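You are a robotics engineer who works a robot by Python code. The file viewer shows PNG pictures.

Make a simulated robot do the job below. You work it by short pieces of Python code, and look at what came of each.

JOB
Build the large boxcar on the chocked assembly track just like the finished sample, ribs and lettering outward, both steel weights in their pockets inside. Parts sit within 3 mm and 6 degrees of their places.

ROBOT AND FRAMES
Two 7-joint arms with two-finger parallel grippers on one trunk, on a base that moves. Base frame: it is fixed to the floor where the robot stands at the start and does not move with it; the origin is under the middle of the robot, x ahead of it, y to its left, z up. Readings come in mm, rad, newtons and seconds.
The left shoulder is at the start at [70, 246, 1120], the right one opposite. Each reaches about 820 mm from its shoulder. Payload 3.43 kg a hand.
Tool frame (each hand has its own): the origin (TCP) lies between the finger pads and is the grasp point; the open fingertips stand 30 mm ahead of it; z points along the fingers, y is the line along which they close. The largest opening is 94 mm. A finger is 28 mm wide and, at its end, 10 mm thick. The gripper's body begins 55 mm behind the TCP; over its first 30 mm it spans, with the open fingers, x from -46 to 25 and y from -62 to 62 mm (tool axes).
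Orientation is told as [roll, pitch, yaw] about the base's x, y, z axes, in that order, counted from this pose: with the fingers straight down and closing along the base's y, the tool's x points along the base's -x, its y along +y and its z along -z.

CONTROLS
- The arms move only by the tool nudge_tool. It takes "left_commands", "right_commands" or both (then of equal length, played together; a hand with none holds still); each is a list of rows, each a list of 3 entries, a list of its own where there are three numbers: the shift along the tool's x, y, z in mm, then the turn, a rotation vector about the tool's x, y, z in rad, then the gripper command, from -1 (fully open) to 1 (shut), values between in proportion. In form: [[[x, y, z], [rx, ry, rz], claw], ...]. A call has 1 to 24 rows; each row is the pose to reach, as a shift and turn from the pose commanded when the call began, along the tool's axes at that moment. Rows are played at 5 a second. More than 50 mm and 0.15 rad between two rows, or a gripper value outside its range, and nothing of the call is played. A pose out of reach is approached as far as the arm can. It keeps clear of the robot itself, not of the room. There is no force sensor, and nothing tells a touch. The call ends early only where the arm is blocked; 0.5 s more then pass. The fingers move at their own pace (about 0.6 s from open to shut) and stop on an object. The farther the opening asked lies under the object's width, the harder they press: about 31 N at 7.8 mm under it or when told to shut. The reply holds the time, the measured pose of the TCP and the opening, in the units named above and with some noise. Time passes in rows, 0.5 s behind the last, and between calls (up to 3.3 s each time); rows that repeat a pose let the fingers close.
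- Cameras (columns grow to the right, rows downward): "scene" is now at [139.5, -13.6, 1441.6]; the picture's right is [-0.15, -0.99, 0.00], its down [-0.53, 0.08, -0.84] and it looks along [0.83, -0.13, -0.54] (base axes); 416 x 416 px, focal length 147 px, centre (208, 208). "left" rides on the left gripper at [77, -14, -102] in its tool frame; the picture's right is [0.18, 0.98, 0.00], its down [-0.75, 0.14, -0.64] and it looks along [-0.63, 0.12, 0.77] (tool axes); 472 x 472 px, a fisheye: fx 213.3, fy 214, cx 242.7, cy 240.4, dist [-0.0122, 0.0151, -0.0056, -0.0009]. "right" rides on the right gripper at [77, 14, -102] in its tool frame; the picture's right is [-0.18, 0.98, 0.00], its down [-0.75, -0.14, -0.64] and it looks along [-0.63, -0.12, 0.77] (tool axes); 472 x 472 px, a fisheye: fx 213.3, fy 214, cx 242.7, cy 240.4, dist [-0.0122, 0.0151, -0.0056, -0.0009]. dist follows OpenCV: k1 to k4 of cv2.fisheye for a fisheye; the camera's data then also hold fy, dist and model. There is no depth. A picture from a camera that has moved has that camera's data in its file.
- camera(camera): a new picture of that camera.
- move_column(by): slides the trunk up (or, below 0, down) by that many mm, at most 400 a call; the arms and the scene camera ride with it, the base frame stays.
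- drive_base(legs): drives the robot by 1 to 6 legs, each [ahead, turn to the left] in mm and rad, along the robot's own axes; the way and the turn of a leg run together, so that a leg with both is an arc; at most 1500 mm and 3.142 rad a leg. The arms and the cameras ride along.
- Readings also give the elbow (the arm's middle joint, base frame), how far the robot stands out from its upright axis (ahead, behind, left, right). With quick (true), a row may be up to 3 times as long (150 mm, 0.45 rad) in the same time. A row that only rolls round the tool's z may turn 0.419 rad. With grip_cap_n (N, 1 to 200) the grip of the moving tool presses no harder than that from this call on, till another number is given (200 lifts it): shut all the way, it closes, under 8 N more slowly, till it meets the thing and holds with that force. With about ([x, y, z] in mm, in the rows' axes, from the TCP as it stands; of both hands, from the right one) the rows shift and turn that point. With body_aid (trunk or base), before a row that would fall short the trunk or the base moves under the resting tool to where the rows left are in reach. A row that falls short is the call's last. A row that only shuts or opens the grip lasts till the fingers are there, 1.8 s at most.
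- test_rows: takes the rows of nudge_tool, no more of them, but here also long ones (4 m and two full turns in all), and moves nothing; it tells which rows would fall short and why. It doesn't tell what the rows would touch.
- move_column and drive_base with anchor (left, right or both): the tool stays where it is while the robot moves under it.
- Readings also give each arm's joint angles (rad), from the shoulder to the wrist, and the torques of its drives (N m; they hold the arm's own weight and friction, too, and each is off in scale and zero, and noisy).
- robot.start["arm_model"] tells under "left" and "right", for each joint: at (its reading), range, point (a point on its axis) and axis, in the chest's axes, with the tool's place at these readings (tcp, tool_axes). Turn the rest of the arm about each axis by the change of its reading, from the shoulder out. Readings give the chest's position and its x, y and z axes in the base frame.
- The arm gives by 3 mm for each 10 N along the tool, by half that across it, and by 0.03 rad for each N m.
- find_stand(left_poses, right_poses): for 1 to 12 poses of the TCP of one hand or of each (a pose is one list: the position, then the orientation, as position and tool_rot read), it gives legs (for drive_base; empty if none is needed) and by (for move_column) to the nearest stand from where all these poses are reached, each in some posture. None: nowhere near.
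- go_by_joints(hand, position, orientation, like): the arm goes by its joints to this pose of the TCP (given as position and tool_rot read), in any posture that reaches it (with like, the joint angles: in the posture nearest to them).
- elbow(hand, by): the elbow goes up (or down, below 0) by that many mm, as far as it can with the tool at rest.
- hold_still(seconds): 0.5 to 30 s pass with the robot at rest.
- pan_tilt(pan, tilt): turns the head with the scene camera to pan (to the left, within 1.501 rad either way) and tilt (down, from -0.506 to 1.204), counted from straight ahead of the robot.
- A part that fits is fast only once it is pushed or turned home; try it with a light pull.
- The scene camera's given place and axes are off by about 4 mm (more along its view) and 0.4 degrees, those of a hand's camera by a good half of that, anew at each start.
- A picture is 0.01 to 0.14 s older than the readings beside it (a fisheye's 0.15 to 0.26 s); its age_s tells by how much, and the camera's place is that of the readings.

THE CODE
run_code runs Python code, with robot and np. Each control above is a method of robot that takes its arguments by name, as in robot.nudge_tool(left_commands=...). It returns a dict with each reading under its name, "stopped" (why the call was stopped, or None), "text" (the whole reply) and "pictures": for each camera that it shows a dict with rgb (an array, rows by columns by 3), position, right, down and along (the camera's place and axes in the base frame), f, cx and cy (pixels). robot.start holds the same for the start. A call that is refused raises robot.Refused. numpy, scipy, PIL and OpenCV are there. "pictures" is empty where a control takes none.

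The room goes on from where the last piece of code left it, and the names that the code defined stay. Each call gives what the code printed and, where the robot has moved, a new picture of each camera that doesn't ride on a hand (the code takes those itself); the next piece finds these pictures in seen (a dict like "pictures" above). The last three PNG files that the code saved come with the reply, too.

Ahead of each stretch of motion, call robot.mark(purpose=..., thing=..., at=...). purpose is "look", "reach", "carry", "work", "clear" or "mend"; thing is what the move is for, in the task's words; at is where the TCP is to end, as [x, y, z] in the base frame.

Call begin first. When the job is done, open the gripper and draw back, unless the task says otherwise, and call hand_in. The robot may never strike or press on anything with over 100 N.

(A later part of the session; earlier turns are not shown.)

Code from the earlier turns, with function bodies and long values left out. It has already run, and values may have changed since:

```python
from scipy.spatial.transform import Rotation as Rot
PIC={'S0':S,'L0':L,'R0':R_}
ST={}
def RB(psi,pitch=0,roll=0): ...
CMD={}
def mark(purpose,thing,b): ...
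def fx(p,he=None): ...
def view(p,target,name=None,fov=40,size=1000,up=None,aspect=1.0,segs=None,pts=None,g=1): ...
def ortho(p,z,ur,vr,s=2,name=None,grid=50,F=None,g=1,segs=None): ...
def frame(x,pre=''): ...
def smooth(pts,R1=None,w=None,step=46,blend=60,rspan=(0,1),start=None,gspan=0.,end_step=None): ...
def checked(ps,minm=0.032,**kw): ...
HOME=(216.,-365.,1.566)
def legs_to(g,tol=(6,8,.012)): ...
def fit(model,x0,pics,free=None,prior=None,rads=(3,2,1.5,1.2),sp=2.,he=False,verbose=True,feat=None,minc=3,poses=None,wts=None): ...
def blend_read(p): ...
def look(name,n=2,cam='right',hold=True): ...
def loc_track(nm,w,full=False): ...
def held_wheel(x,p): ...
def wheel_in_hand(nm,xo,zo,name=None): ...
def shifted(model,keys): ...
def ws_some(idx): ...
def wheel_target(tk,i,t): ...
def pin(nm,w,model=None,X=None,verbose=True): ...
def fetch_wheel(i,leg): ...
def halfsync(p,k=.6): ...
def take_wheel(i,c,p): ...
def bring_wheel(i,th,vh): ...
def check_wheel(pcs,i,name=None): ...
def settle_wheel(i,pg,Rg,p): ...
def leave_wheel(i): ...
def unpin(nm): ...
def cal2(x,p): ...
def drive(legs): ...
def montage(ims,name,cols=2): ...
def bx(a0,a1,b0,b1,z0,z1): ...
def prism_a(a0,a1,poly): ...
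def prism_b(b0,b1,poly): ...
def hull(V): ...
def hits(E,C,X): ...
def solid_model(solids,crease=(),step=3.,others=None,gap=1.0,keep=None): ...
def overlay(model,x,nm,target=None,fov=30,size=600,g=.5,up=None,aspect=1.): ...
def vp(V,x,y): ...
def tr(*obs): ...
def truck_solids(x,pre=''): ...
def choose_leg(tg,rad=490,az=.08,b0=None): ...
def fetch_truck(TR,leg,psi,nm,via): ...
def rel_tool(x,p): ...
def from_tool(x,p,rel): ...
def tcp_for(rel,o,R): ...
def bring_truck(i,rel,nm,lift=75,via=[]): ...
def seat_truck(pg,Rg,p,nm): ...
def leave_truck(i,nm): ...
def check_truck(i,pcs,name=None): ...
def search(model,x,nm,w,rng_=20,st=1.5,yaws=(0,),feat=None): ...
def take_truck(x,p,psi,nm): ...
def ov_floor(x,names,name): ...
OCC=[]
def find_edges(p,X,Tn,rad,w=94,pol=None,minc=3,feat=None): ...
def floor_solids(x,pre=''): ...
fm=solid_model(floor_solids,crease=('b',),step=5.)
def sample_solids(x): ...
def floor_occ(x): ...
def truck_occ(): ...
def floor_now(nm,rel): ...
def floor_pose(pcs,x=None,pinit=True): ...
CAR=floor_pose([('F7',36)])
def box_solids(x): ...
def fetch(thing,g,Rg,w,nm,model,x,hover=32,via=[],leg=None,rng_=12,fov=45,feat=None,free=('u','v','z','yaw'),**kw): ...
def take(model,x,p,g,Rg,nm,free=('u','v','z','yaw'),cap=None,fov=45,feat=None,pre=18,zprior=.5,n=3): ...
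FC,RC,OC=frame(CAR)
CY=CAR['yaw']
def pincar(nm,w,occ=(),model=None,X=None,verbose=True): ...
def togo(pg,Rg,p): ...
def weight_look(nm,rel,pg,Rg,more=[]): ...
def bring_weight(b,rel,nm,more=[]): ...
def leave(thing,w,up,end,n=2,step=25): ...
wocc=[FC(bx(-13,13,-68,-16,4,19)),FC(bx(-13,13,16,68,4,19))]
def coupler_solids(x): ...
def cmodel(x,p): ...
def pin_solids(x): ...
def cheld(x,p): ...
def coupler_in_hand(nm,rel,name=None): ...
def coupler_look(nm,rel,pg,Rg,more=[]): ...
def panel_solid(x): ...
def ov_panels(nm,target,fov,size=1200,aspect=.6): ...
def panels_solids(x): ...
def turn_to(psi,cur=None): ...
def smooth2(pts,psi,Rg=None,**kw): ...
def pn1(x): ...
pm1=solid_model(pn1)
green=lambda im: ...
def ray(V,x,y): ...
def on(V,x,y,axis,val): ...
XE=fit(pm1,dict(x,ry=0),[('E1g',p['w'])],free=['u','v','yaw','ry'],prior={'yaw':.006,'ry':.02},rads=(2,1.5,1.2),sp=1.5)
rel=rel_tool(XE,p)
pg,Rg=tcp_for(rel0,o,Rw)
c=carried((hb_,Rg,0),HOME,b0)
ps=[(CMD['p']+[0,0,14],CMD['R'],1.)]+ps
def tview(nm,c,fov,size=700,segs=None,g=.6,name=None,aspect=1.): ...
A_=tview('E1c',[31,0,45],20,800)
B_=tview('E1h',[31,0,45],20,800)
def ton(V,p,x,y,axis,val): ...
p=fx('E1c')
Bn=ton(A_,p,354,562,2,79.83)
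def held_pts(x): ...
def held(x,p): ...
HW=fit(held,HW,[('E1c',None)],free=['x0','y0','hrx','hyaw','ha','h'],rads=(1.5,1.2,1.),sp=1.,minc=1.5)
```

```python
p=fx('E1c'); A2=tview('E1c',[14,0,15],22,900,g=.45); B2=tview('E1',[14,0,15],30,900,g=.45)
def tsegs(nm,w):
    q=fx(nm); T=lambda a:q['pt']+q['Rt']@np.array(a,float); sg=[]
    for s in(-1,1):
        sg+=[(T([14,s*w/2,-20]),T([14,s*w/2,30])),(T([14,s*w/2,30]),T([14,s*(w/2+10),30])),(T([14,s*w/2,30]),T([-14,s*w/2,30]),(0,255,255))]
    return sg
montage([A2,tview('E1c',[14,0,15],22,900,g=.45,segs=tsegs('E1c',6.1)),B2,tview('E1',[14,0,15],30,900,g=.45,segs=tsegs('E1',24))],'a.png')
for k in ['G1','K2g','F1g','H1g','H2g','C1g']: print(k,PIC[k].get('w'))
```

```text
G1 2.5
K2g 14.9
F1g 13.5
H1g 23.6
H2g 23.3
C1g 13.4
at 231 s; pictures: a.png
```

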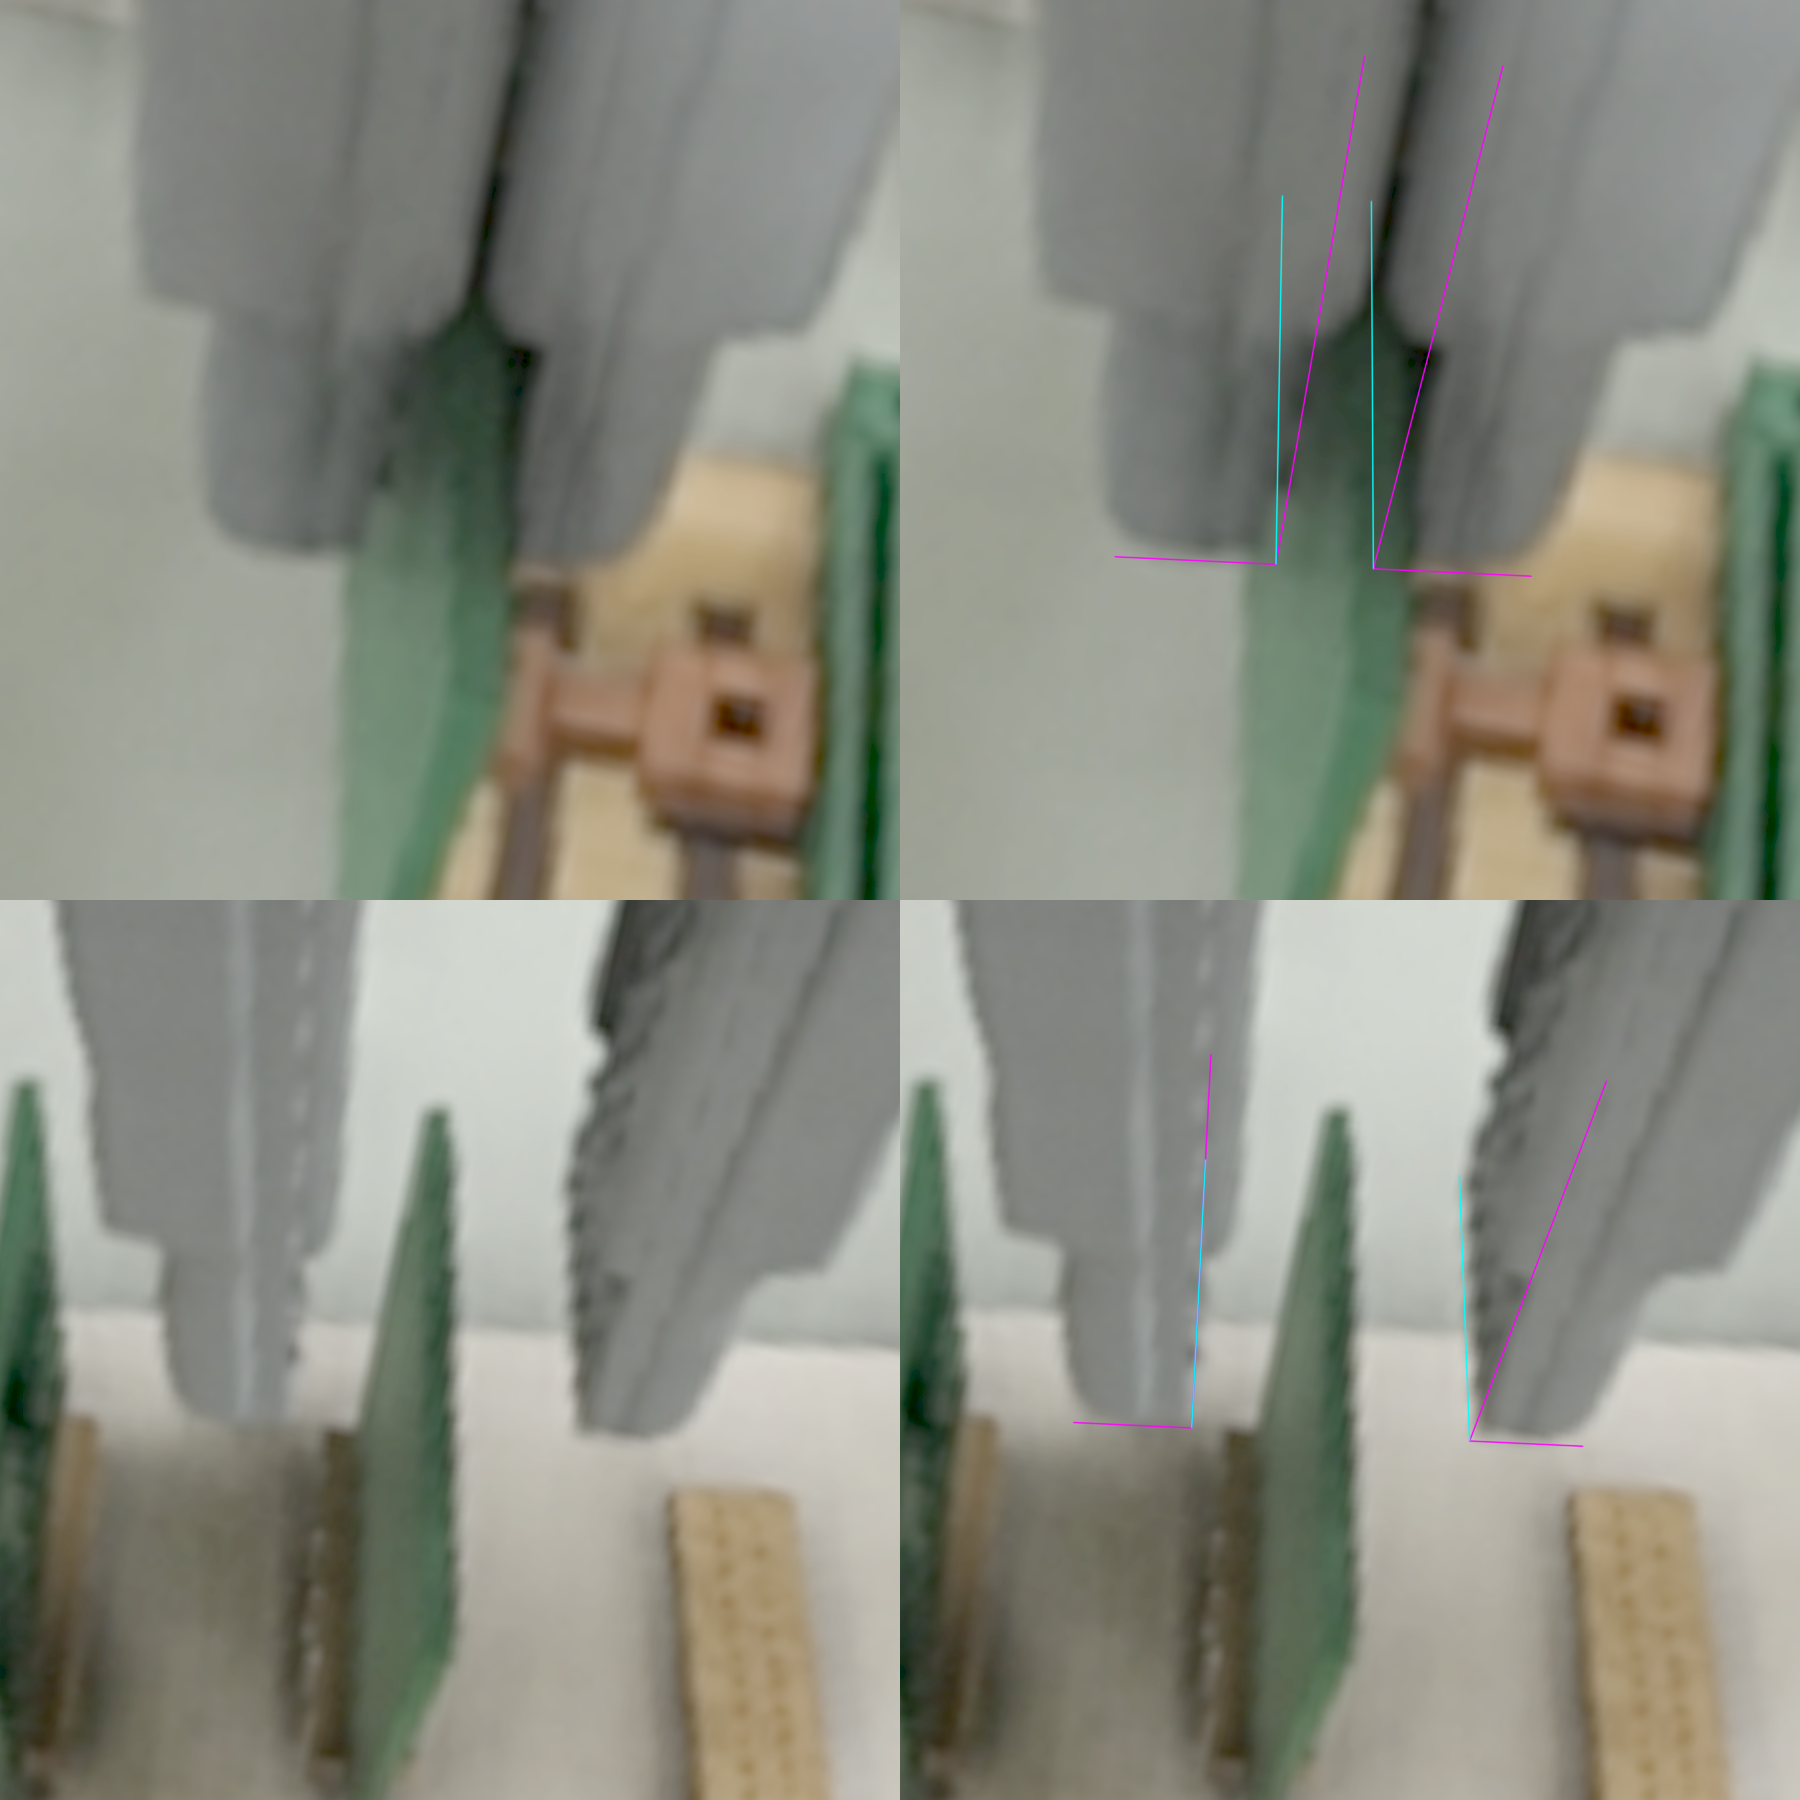

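```python
A3=tview('G1',[14,0,10],26,800,g=.45); B3=tview('T1',[14,-47,0],34,800,g=.45); C3=tview('T1',[14,47,0],34,800,g=.45); D3=tview('C1g',[14,0,10],26,800,g=.45)
montage([A3,D3,C3,B3],'a.png')
```

```text
at 231 s; pictures: a.png
```

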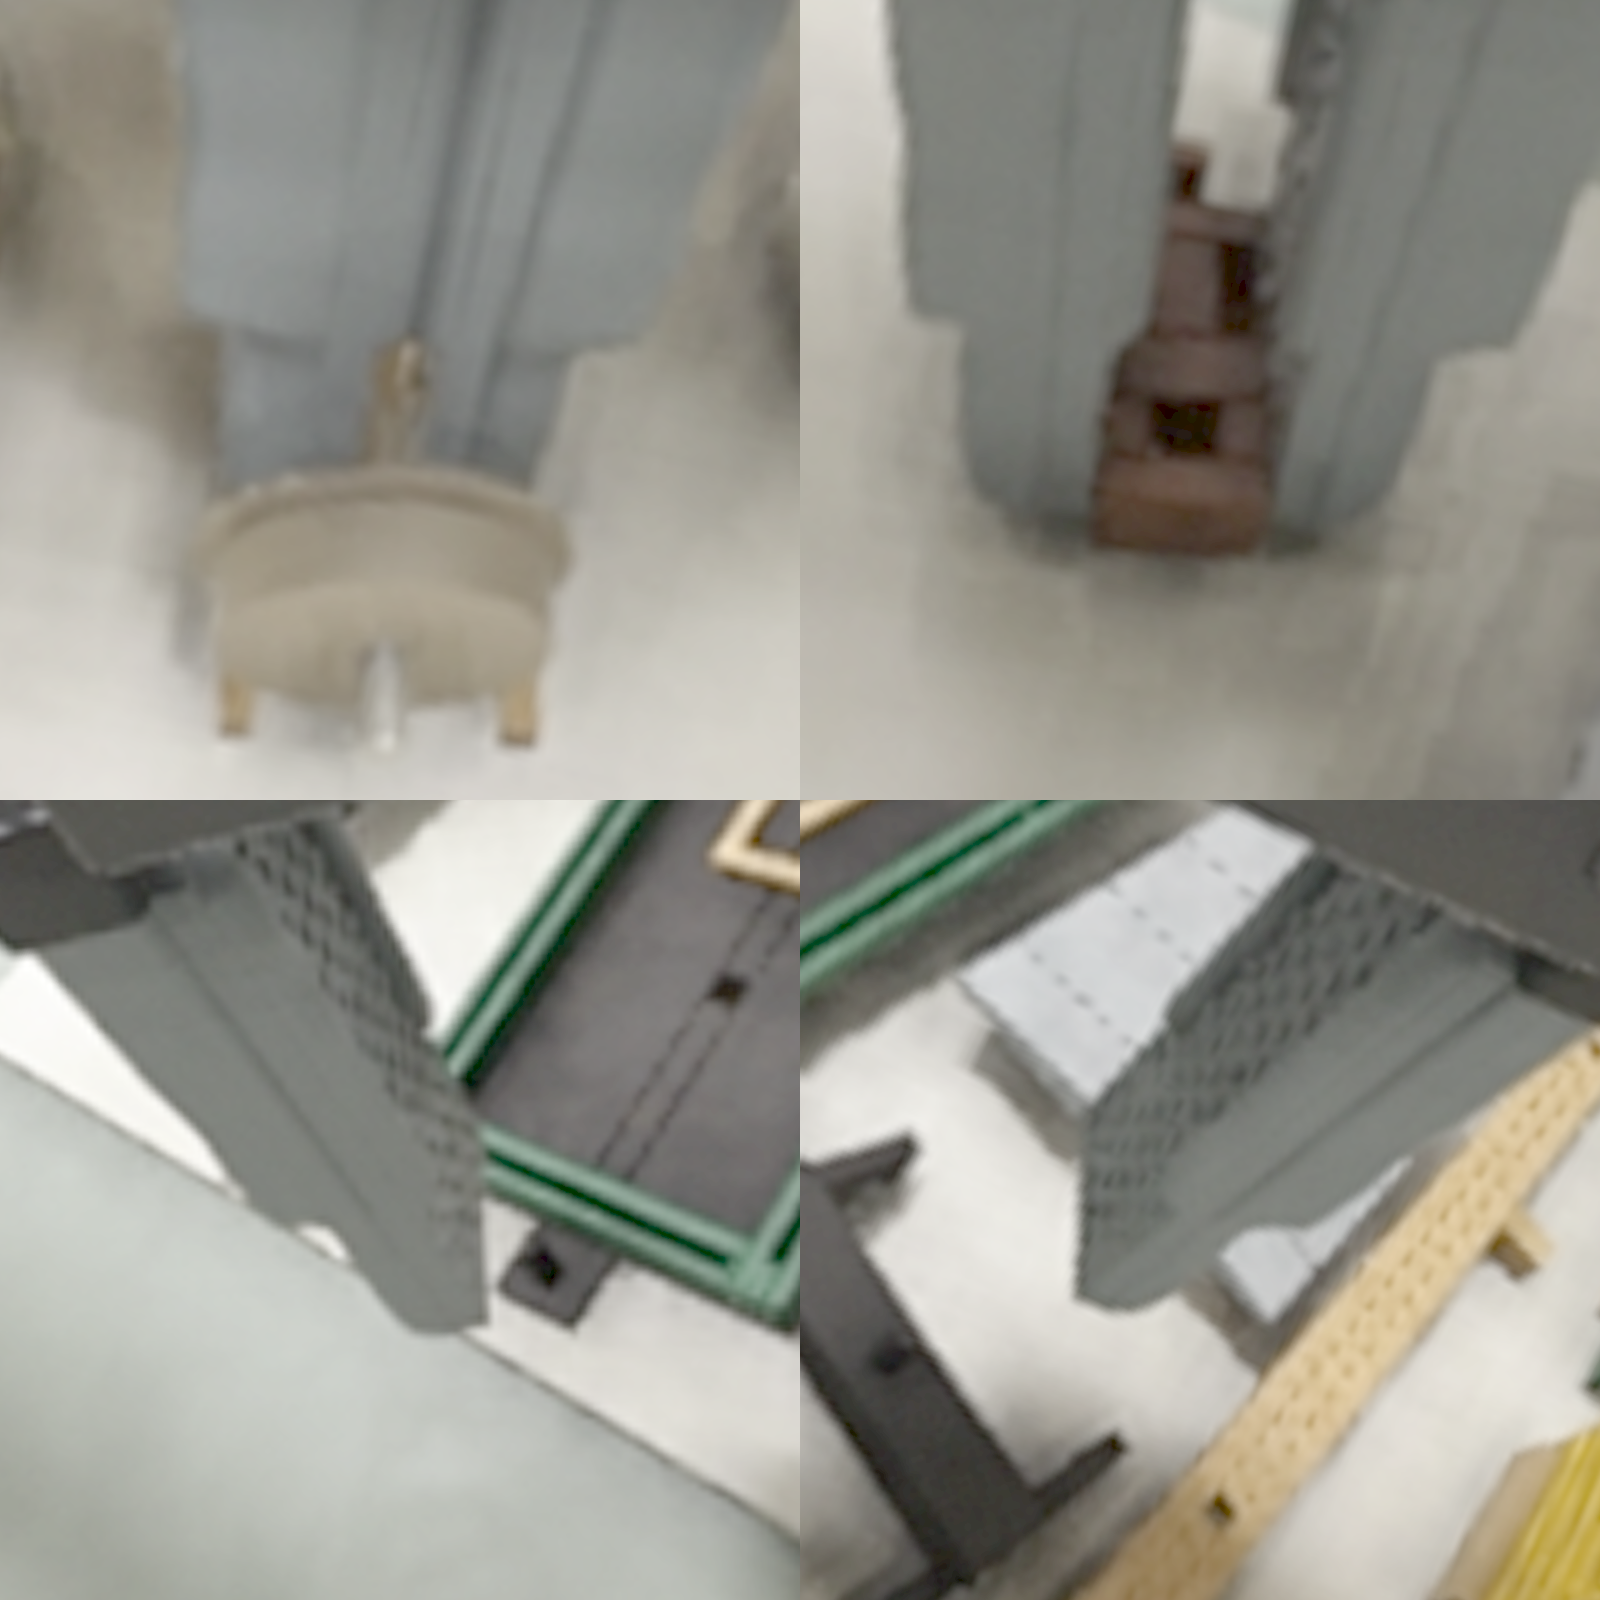

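```python
drive(legs_to(np.array(HOME)))
p=look('E1p')
HW=fit(held,HW,[('E1p',None)],free=['x0','y0','hrx','hyaw'],prior={'x0':.2,'hyaw':.005},rads=(1.5,1.2,1.),sp=1.,minc=1.5)
def held_solid(x,p):
    G_=held_pts(x); return np.array([p['pt']+p['Rt']@G_(l,t,h) for l in(-1,2*x['hb']+1) for t in(-x['ha']-2,x['ha']+1.5) for h in(-1.5,x['h'])])
p=pincar('E1p',p['w'],wocc+[held_solid(HW,p)])
p['name']='E1p'
sg=[s[:2] for s in fm(CAR,dict(p,x0=dict(CAR)))]+[s[:2]+((0,255,255),) for s in held(HW,p)]
montage([view(p,FC([0,-147,14]),None,34,850,up=-p['Rt'][:,0],g=.55,segs=sg),view(p,FC([0,-147,14]),None,34,850,up=-p['Rt'][:,0],g=.55)],'a.png')
print('tcp in car',RC.T@(p['pt']-OC),'cam',RC.T@(p['position']-OC))
```

```text
base [221.659, -363.932, 1.568] planned [220.64, -364.499, 1.564] legs [[-244.987, -0.135]] tcp [ 927.54 -615.53  973.7 ]
E1p tcp [ 927.15 -615.78  973.65] rpy [ -1.55  -0.94 -88.83] off cmd [-0.78  0.47 -0.22] [ 0.54 -0.6   0.63] blend [-0.07 -0.64  0.15] w 6.1
x0=33.60(0.15) y0=0.9040(0.1212) hrx=-0.0201(0.0026) hyaw=-0.0094(0.0044)
  n [164] med|r| [0.22]
u=933.62(0.12) v=-472.77(0.21) z=852.49(0.32) yaw=-0.0892(0.0010)
  n [352] med|r| [0.21]
tcp in car [   6.29 -143.02  121.16] cam [ -71.86 -130.89  220.14]
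at 233 s; pictures: scene, a.png
```

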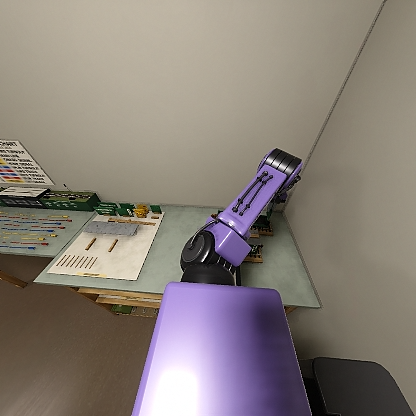

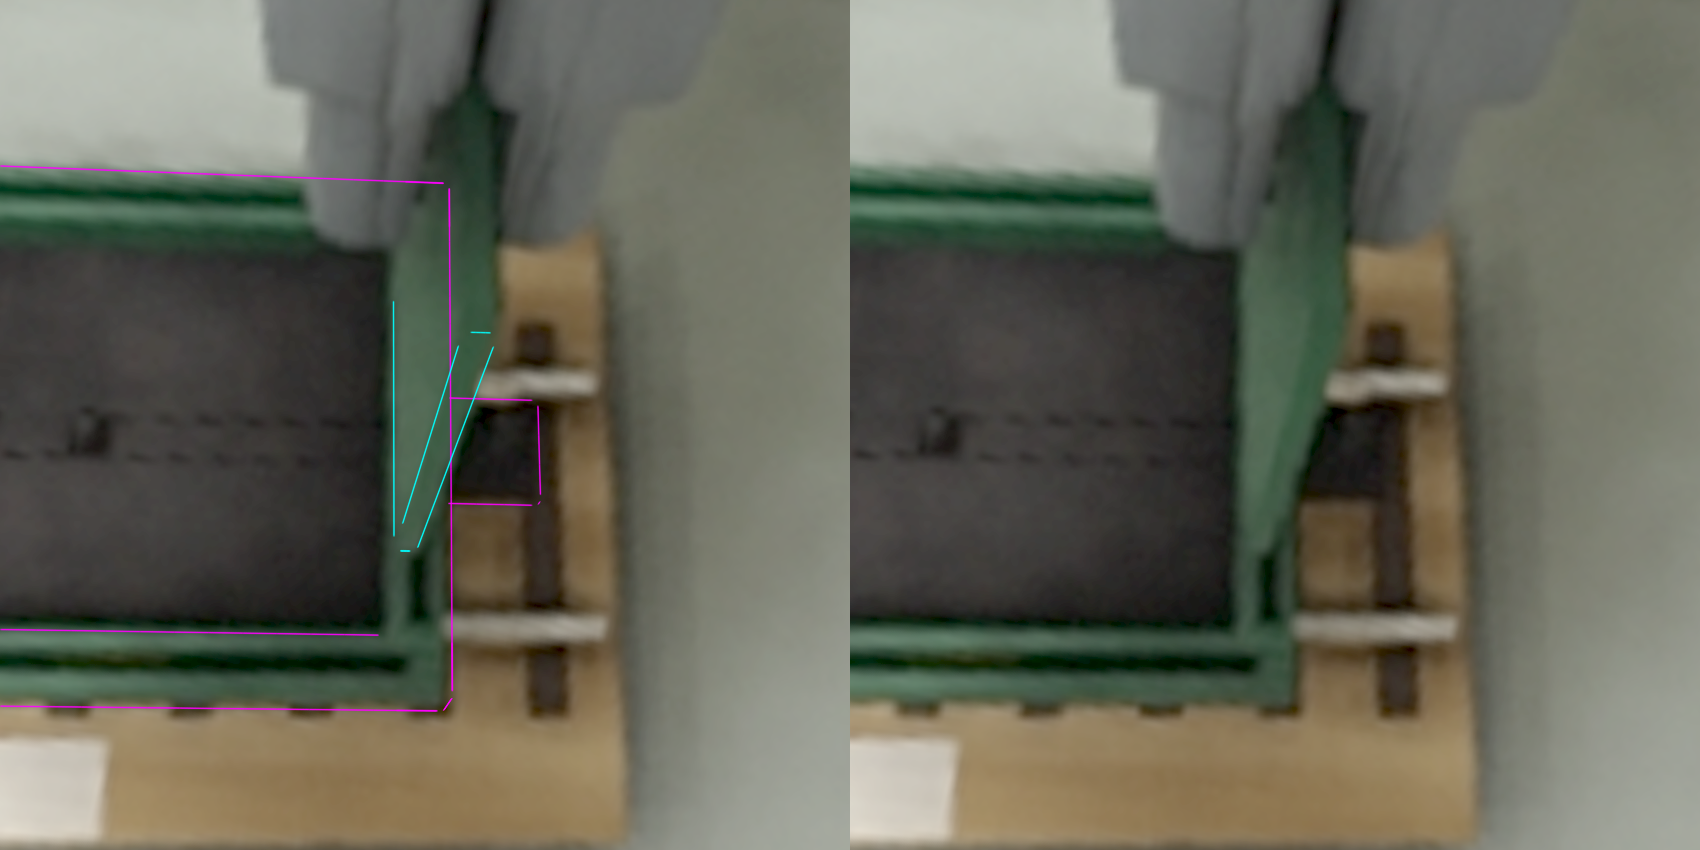

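```python
p1=fx('E1c'); p1=pincar('E1c',6.1,wocc+[held_solid(HW,p1)]); print(RC.T@(p1['position']-OC))
p=fx('E1p')
def cortho(p,z,ar,br,s=12,grid=5,g=.55):
    I=ortho(p,z,ar,br,s=s,grid=grid,F=FC,g=g); return np.asarray(I)
montage([cortho(p1,14.8,(-48,48),(125,160),s=14),cortho(p,14.8,(-48,48),(-160,-125),s=14),cortho(fx('C1d'),14.8,(-48,48),(125,160),s=14),cortho(fx('H1p'),14.8,(-48,48),(-160,-125),s=14)],'a.png',cols=4)
```

```text
u=938.17(0.13) v=-475.14(0.20) z=854.29(0.31) yaw=-0.0761(0.0010)
  n [401] med|r| [0.22]
[-93.47 200.31 218.38]
at 233 s; pictures: a.png
```

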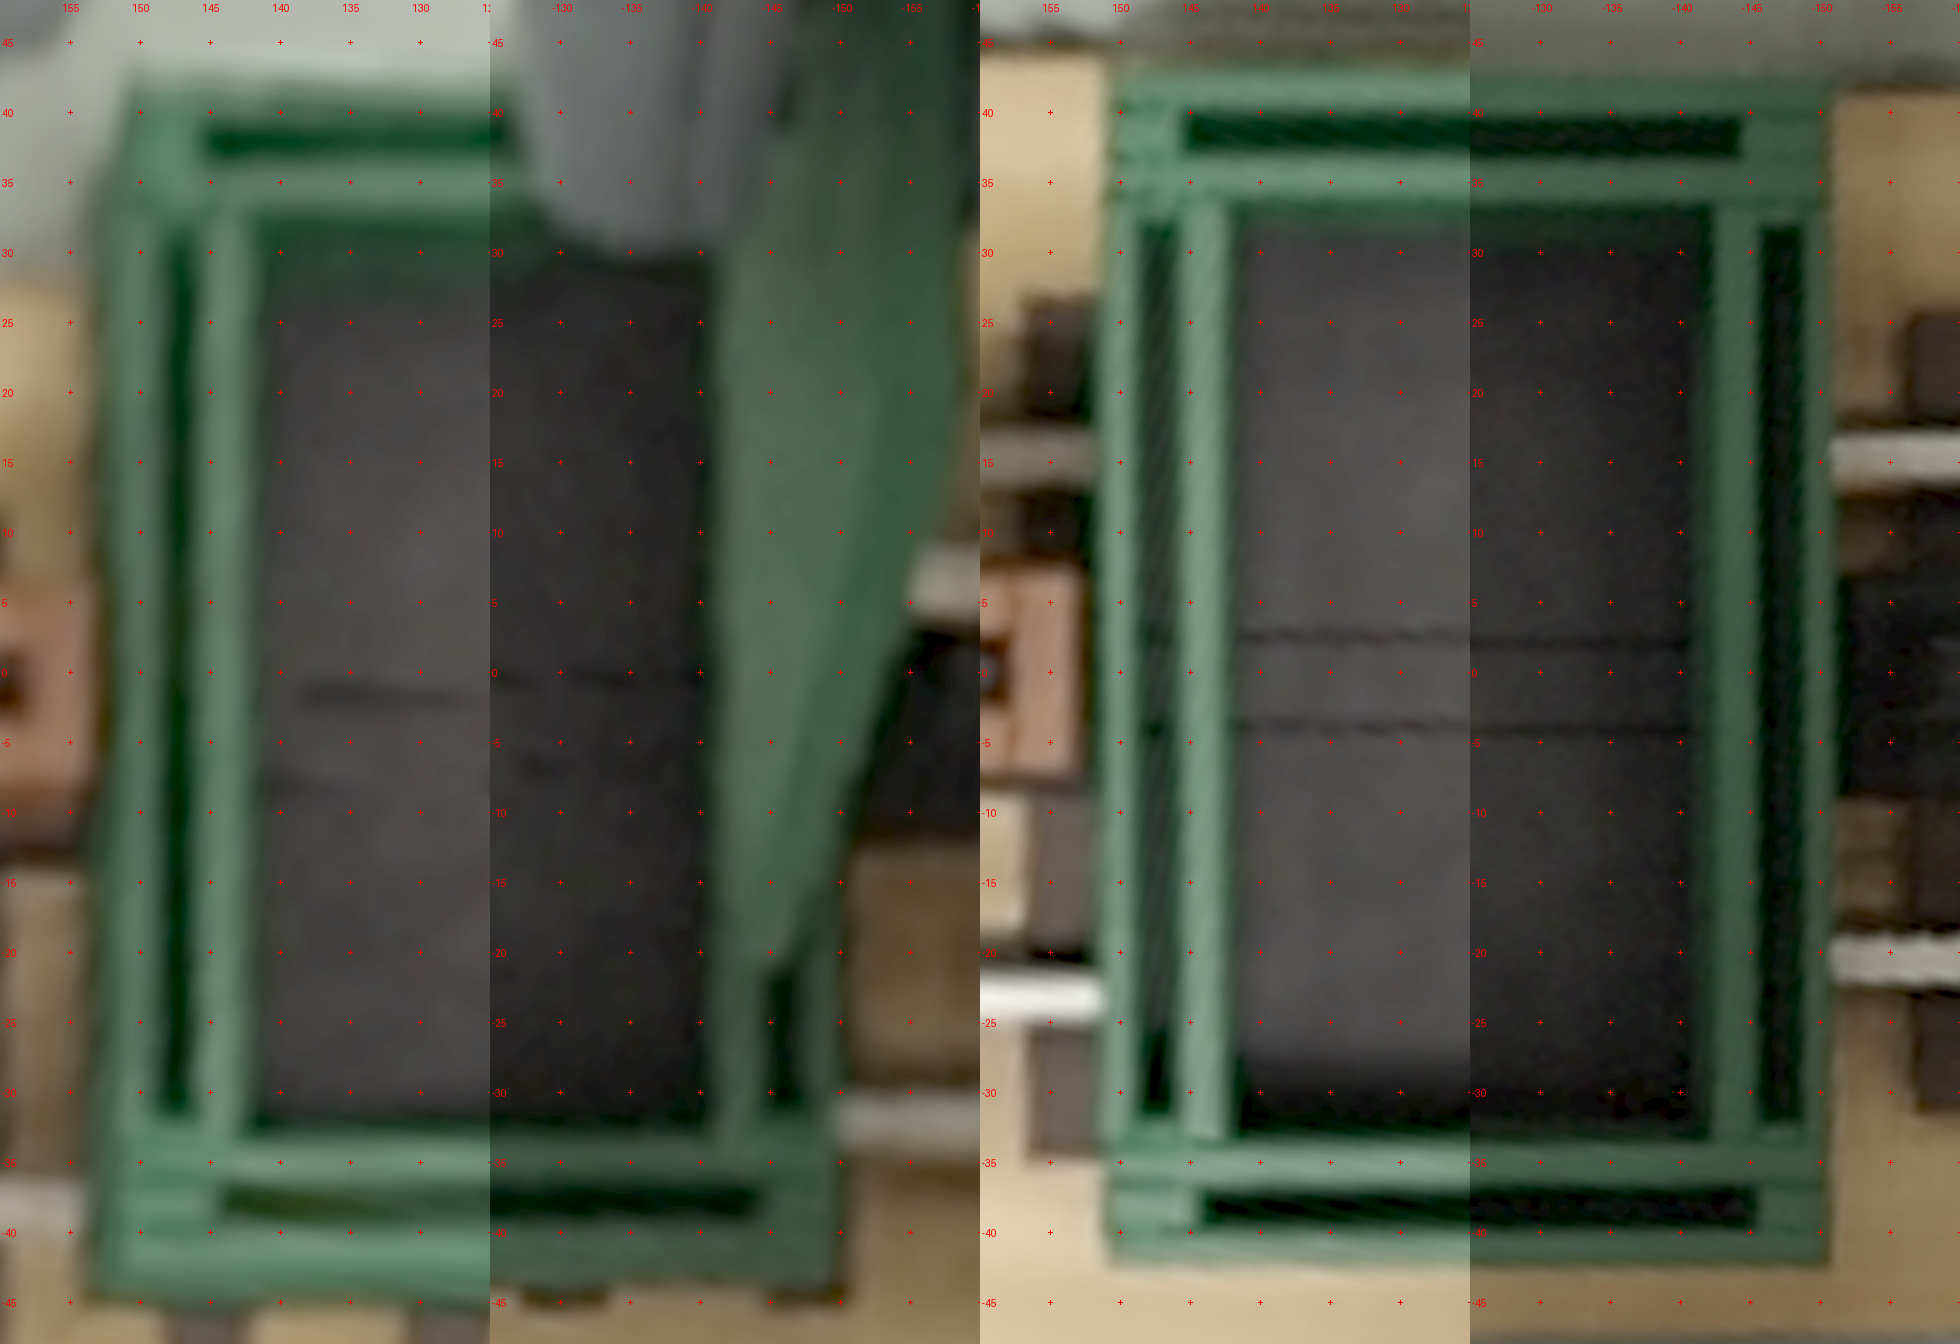

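```python
GG=dict(ga=38.4,gw=1.7,gb=147.3,ge=32.,l0=21.,l1=145.3,d0=-45.5,d1=18.6,r0=-145.3,r1=-48.)
def groove_segs(x,p,which=None):
    F,R,o=frame(x); z=x['rh']; ea,eb=R[:,0],R[:,1]; sg=[]; g=x['gw']
    for s in(-1,1):
        for key,(b0,b1) in {'let':(x['l0'],x['l1']),'door':(x['d0'],x['d1']),'lad':(x['r0'],x['r1'])}.items():
            if which is not None and (key,s) not in which: continue
            a=s*x['ga']; B0,B1=sorted((-s*b0,-s*b1))
            for k in(-1,1): sg.append((F([a+k*g,B0+2,z]),F([a+k*g,B1-2,z]),k*ea))
            for k,B in((-1,B0),(1,B1)): sg+=[(F([a+t,B,z]),F([a+t+.3,B,z]),k*eb) for t in(-.75,-.45,-.15,.15,.45)]
        if which is not None and ('end',s) not in which: continue
        b=s*x['gb']
        for k in(-1,1):
            sg.append((F([-x['ge']+2,b+k*g,z]),F([x['ge']-2,b+k*g,z]),k*eb))
            sg+=[(F([k*x['ge'],b+t,z]),F([k*x['ge'],b+t+.3,z]),k*ea) for t in(-.75,-.45,-.15,.15,.45)]
    return sg
def fgm(x,p): return fm(x,p)+groove_segs(x,p)
lin=lambda im:(im.mean(-1)/255)**2.2*600
nms=['H1p','H2p','C1p','C1d','H1d','H2d','F7']
for n in nms: print(n,PIC[n]['w'],RC.T@(fx(n)['position']-OC))
OCC[:]=list(wocc)
XG=fit(fgm,dict(CAR,**GG),[(n,PIC[n]['w']) for n in nms],free=list(GG),rads=(1.5,1.2,1.),sp=2.5,poses=(1.,.003))
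XG2=fit(fgm,XG,[(n,PIC[n]['w']) for n in nms],free=list(GG),rads=(1.5,1.2,1.),sp=2.5,poses=(1.,.003),feat=lin,minc=1)
OCC.clear()
```

```text
H1p 23.6 [ -12.37 -120.81  149.85]
H2p 23.3 [-11.9  -39.37 151.93]
C1p 13.4 [-10.63  89.12 152.23]
C1d 28.7 [-13.31 155.68 198.45]
H1d 34.6 [-14.15 -75.19 188.72]
H2d 34.3 [-13.47  74.33 185.33]
F7 36.6 [-81.57  52.71 190.27]
ga=38.29(0.03) gw=1.81(0.02) gb=147.36(0.07) ge=32.19(0.10) l0=20.85(0.16) l1=144.61(0.14) d0=-46.10(0.14) d1=19.11(0.18) r0=-145.95(0.16) r1=-47.83(0.13)
  n [356, 388, 356, 248, 476, 460, 793] med|r| [0.12, 0.17, 0.13, 0.09, 0.13, 0.14, 0.17]
[[ 0.06 -0.16  0.06  0.29  0.22  0.37]
 [-0.08 -0.69 -1.1  -0.05 -0.39  0.22]
 [-0.03  0.13 -0.43 -0.17  0.13  0.2 ]
 [-0.01 -0.06 -0.48  0.43  0.07  0.45]
 [ 0.04 -0.18 -0.75  0.45 -0.12  0.59]
 [-0.06  0.07 -0.12 -0.32 -0.41 -1.17]
 [ 0.08  0.1  -0.42 -0.05  0.31 -0.14]]
ga=38.18(0.03) gw=2.12(0.02) gb=147.26(0.08) ge=32.38(0.10) l0=20.96(0.16) l1=144.86(0.14) d0=-46.57(0.14) d1=19.61(0.18) r0=-146.16(0.17) r1=-47.91(0.14)
  n [328, 347, 341, 249, 439, 448, 751] med|r| [0.17, 0.2, 0.15, 0.12, 0.16, 0.14, 0.16]
[[ 0.05 -0.07 -0.28 -0.77 -0.03  0.65]
 [-0.05 -0.86 -1.38 -0.64 -0.2   0.51]
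 [ 0.02  0.27 -0.81 -0.22  0.04 -0.17]
 [ 0.02 -0.16 -0.8   0.25  0.07  0.33]
 [ 0.06 -0.33 -1.12  0.62 -0.04  0.77]
 [ 0.05  0.25 -0.56 -0.65 -0.11 -0.94]
 [ 0.49  0.58 -0.92 -1.06  1.27 -0.51]]
at 233 s; pictures: none, as the robot has not moved
```

```python
CAR.update({k:float(XG[k]) for k in GG}); CAR['ga']=38.25; CAR['gb']=147.3
SLOT={'end':dict(hl=32.3),'let':dict(c=82.8,hl=62.),'door':dict(c=-13.5,hl=32.9),'lad':dict(c=-97.,hl=49.1)}
PLACED=[]
def wall_rel(x):
    "bottom centre of the held wall and its axes (along: toward the camera, across: tool y, up) in the tool frame"
    G_=held_pts(x); R=Rot.from_rotvec([x['hrx'],x['hry'],x['hyaw']]).as_matrix(); return G_(x['hb'],0,0),R
def wall_look(nm,HW,tgt,Rt,fit_hand=True,hold=True,new=True,name='a.png',fov=30,which=None):
    "tgt: seat of the bottom centre (car frame); Rt: tool axes for an ideal grip"
    p=look(nm,hold=hold) if new else fx(nm)
    if fit_hand:
        HW=fit(held,HW,[(nm,None)],free=['x0','y0','hrx','hyaw'],prior={'x0':.15,'hyaw':.004,'hrx':.004},rads=(1.5,1.2,1.),sp=1.,minc=1.5)
    p=pincar(nm,p['w'],wocc+PLACED+[held_solid(HW,p)],model=fgm)
    G_=held_pts(HW); C=lambda l,h:RC.T@(p['pt']+p['Rt']@G_(l,0,h)-OC)
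    print('near tip',C(0,0),'far tip',C(2*HW['hb'],0),'top mid',C(HW['hb'],HW['h']),'| bottom centre - seat',C(HW['hb'],0)-tgt)
    p['name']=nm; sg=[s[:2] for s in fgm(CAR,dict(p,x0=dict(CAR)))]+[s[:2]+((0,255,255),) for s in held(HW,p)]
    c=FC([0,0,0])+RC@(C(8,0)*[1,1,0]+[0,0,max(15,C(0,0)[2])])
    montage([view(p,c,None,fov,800,up=-p['Rt'][:,0],g=.55,segs=sg),view(p,c,None,fov,800,up=-p['Rt'][:,0],g=.55)],name)
    return p,HW
tgt=np.array([0,-147.3,4.2]); Rt=RB(CY)
p,HW=wall_look('E1p',HW,tgt,Rt,fit_hand=False,new=False)
```

```text
u=935.84(0.08) v=-471.45(0.13) z=851.04(0.19) yaw=-0.0913(0.0006)
  n [761] med|r| [0.15]
near tip [ -27.58 -143.53   41.92] far tip [  35.41 -142.9    41.98] top mid [   3.85 -144.6   116.31] | bottom centre - seat [ 3.91  4.08 37.75]
at 233 s; pictures: a.png
```

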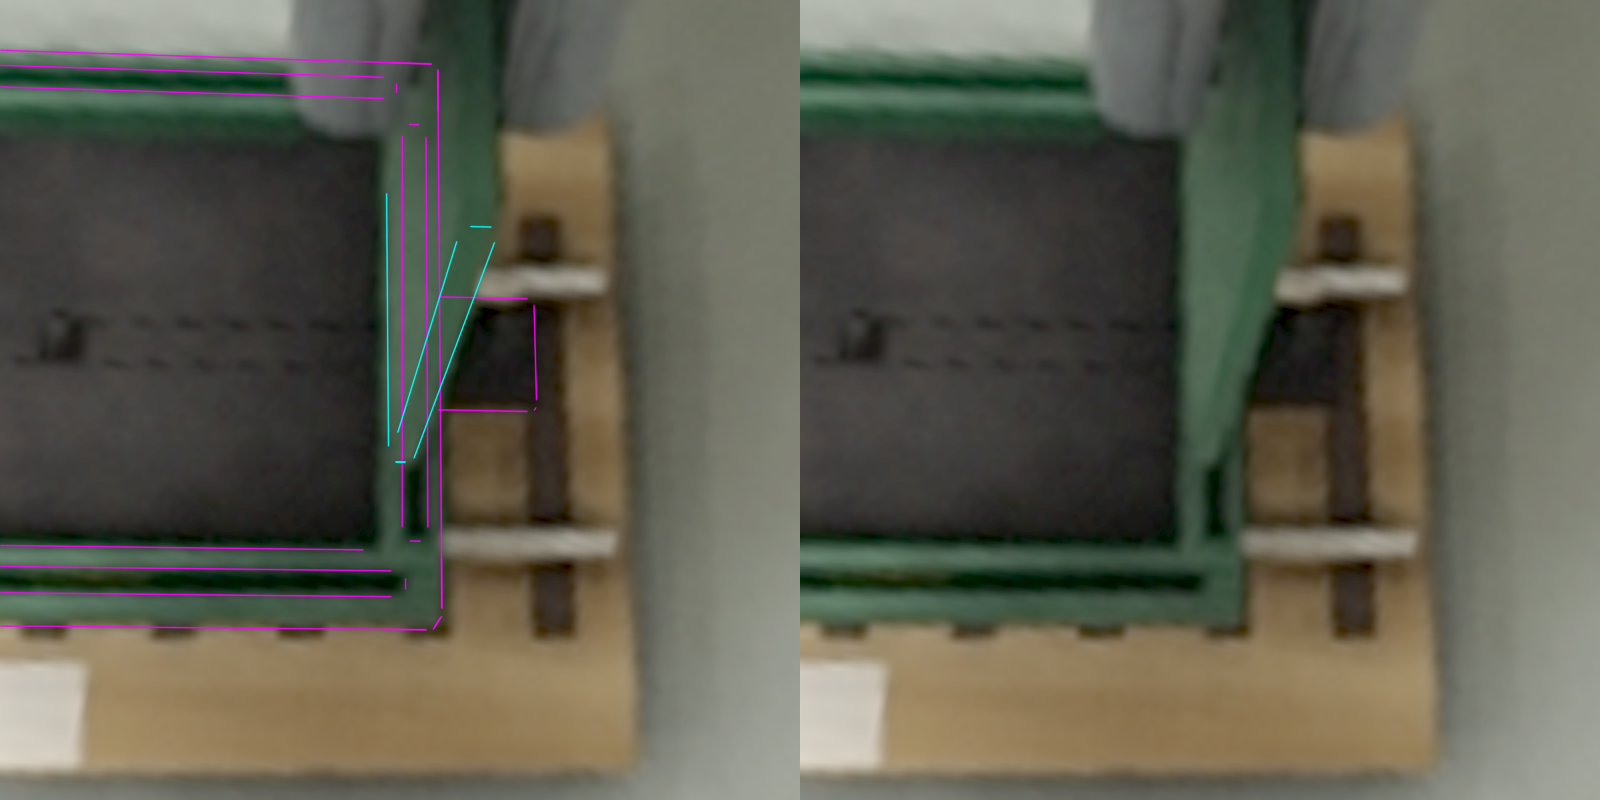

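```python
def wall_goal(p,HW,tgt,Rt,dz,k=1.,kr=1.):
    c,Rh=wall_rel(HW); Rd=Rt@Rh.T; rv=Rot.from_matrix(Rd@p['Rt'].T).as_rotvec()*kr; Q=Rot.from_rotvec(rv).as_matrix()
    pd=FC(np.array(tgt)+[0,0,dz])-Q@p['Rt']@c; d=pd-p['pt']; d[:2]*=k
    print('move',RC.T@d,'turn',RC.T@rv*1000)
    return CMD['p']+d,Q@CMD['R']
pg,Rg=wall_goal(p,HW,tgt,Rt,14.)
checked(smooth([pg+[0,0,8],pg],Rg,step=12,end_step=5,rspan=(0,.7),blend=5))
p,HW=wall_look('E1q',HW,tgt,Rt,fov=24)
```

```text
move [ -3.84  -2.62 -23.74] turn [-18.57   0.92  -9.86]
t 234.4 tcp [ 924.22 -619.25  950.8 ] err [ 0.36 -0.74  0.68] rot err(mrad) [-0.04 -7.51 -0.67] open 6.1 q [ 0.93  2.39  0.65  1.12  0.06 -1.06 -0.11] chest [ 221.66 -366.88 1218.  ]
E1q tcp [ 925.03 -619.18  950.53] rpy [-19.65  -6.18 -99.6 ] off cmd [ 1.16 -0.67  0.41] [ 0.39 -6.73 -0.28] blend [-1.03  0.09  0.57] w 6.1
x0=33.61(0.12) y0=0.8274(0.0961) hrx=-0.0184(0.0021) hyaw=-0.0085(0.0036)
  n [161] med|r| [0.14]
u=935.32(0.10) v=-473.54(0.15) z=851.43(0.21) yaw=-0.0895(0.0006)
  n [655] med|r| [0.16]
near tip [ -30.35 -146.38   19.06] far tip [  32.65 -146.48   19.45] top mid [   0.69 -146.33   93.63] | bottom centre - seat [ 1.15  0.87 15.06]
at 235 s; pictures: scene, a.png
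```

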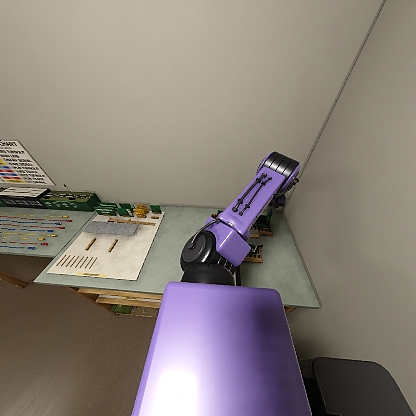

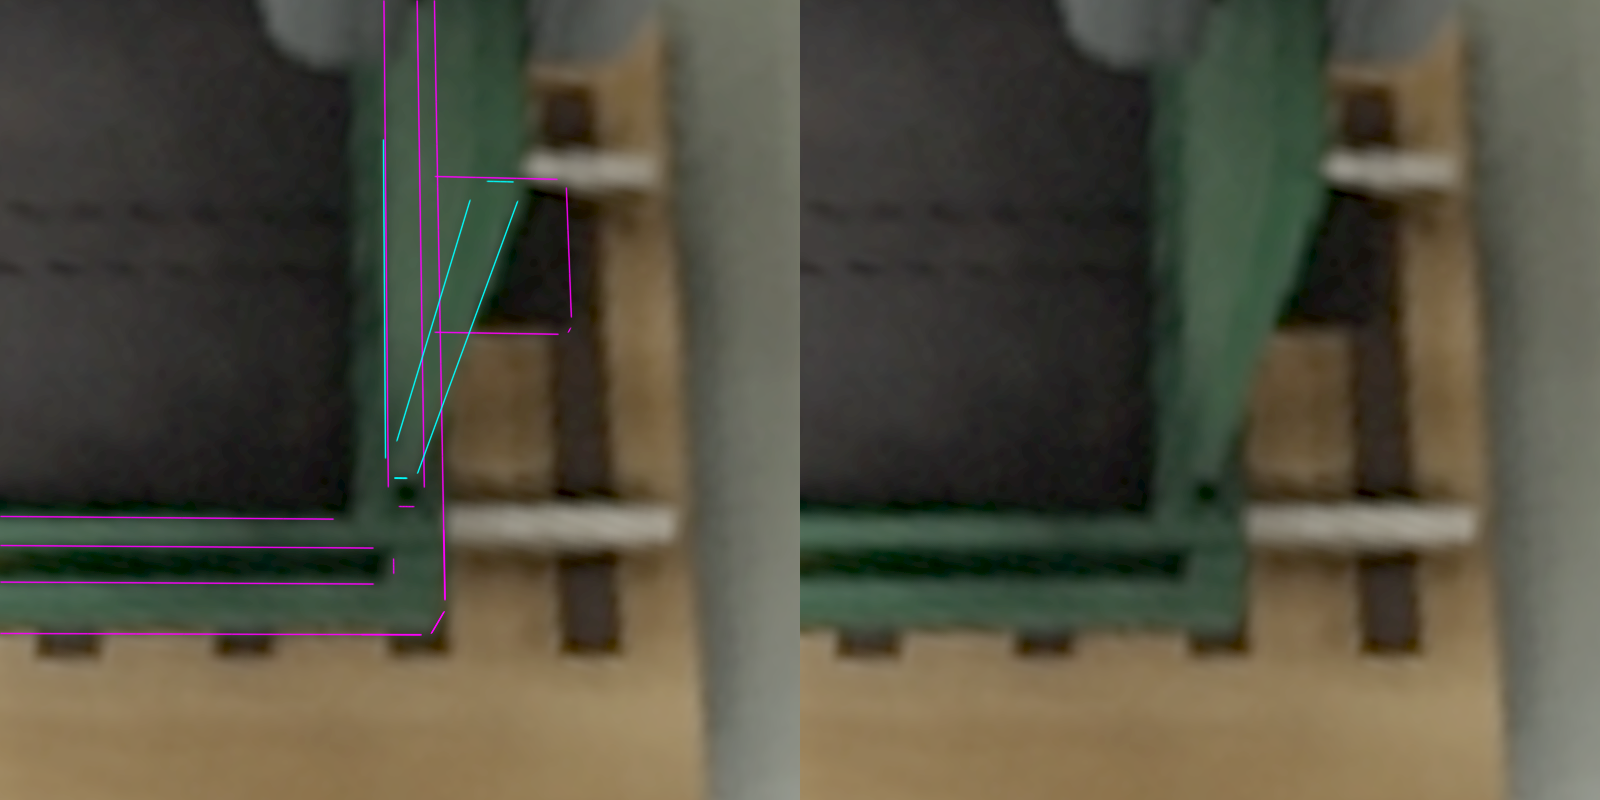

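```python
pg,Rg=wall_goal(p,HW,tgt,Rt,11.9,kr=.5)
checked([(pg,Rg,1.)])
p,HW=wall_look('E1r',HW,tgt,Rt,fov=20,fit_hand=False)
```

```text
move [-0.9  -0.92 -3.16] turn [0.67 3.04 0.78]
t 235.6 tcp [ 922.98 -619.67  946.4 ] err [ 0.1  -0.33 -0.56] rot err(mrad) [-0.98 -0.43 -1.46] open 6.1 q [ 0.94  2.38  0.64  1.11  0.06 -1.07 -0.11] chest [ 221.55 -366.79 1218.  ]
E1r tcp [ 924.06 -619.24  946.61] rpy [-19.68   2.18 -99.85] off cmd [ 1.18  0.1  -0.35] [ 0.25 -1.38 -1.31] blend [-0.67 -0.46  0.19] w 6.1
u=935.66(0.09) v=-473.34(0.14) z=851.43(0.19) yaw=-0.0906(0.0006)
  n [654] med|r| [0.15]
near tip [ -32.14 -146.79   15.42] far tip [  30.86 -146.83   15.28] top mid [  -0.47 -146.72   89.73] | bottom centre - seat [-0.64  0.49 11.15]
at 236 s; pictures: scene, a.png
```

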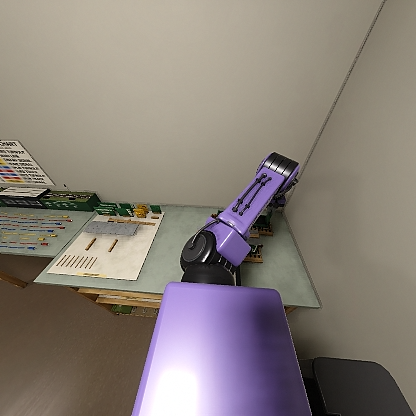

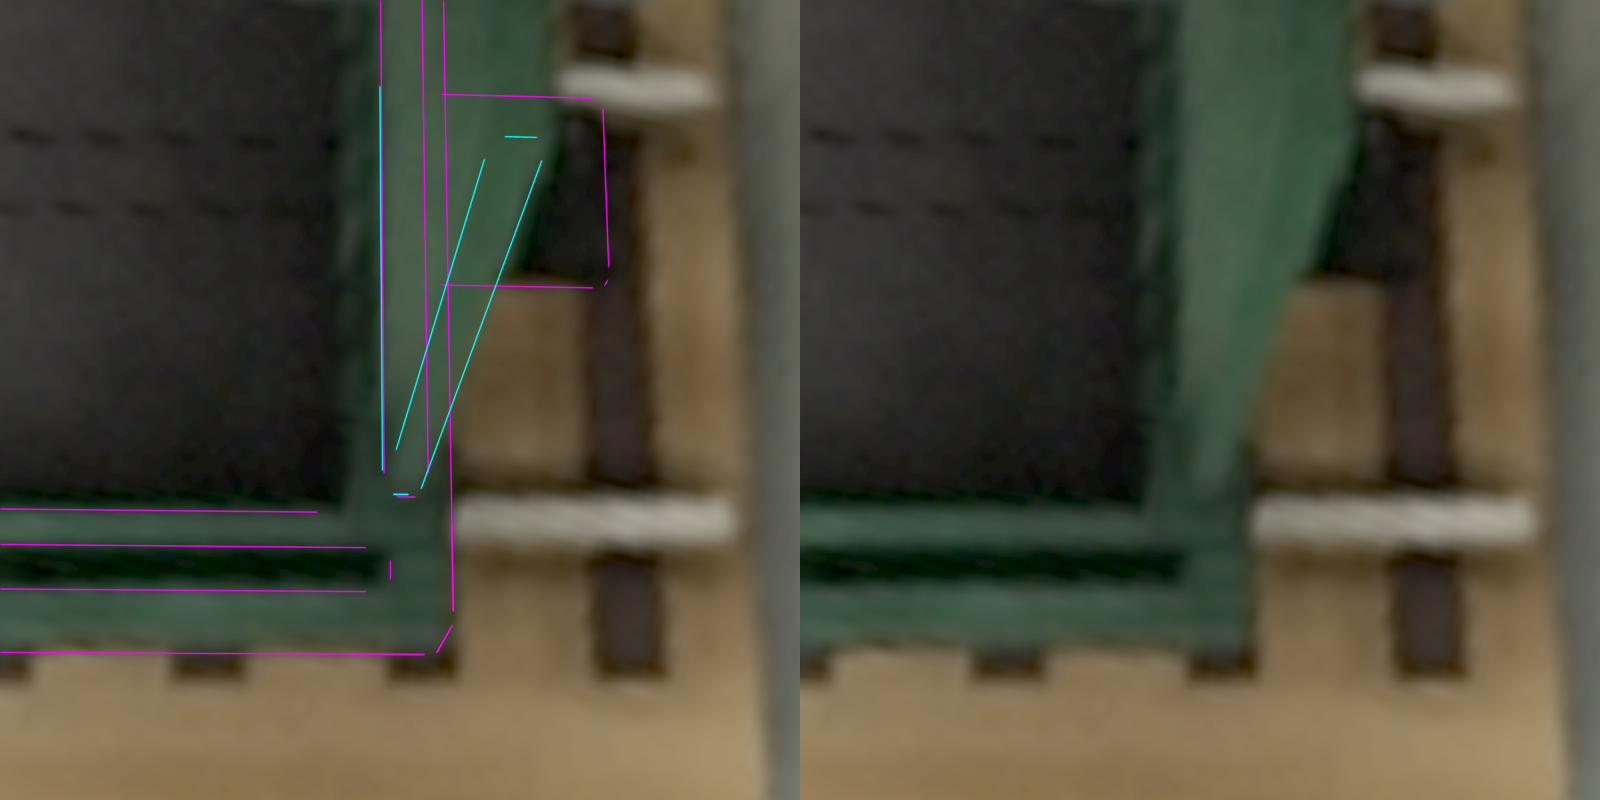

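```python
pg,Rg=wall_goal(p,HW,tgt,Rt,11.3,kr=0)
checked([(pg,Rg,1.),(pg+[0,0,-1.],Rg,1.),(pg+[0,0,-2.6],Rg,1.)])
p,HW=wall_look('E1s',HW,tgt,Rt,fov=20,fit_hand=False)
print(ST['right_joint torques'])
```

```text
move [ 0.64 -0.49  0.15] turn [0. 0. 0.]
t 237.1 tcp [ 923.2  -618.62  945.3 ] err [-0.27  1.27  0.79] rot err(mrad) [-3.17 -2.23 -0.45] open 6.1 q [ 0.94  2.38  0.64  1.11  0.06 -1.06 -0.11] chest [ 221.55 -366.79 1218.  ]
E1s tcp [ 923.52 -618.52  945.63] rpy [-23.11   2.57 -99.43] off cmd [0.05 1.37 1.12] [-3.12 -0.65 -0.88] blend [-0.35  0.1   0.17] w 6.1
u=934.60(0.09) v=-472.79(0.15) z=852.09(0.20) yaw=-0.0897(0.0006)
  n [685] med|r| [0.16]
near tip [ -31.8  -146.82   13.8 ] far tip [  31.2  -146.9    13.63] top mid [  -0.1  -146.51   88.09] | bottom centre - seat [-0.3   0.44  9.51]
[-8.95, 11.99, 1.0, -3.89, 0.1, -0.18, 0.05]
at 238 s; pictures: scene, a.png
```

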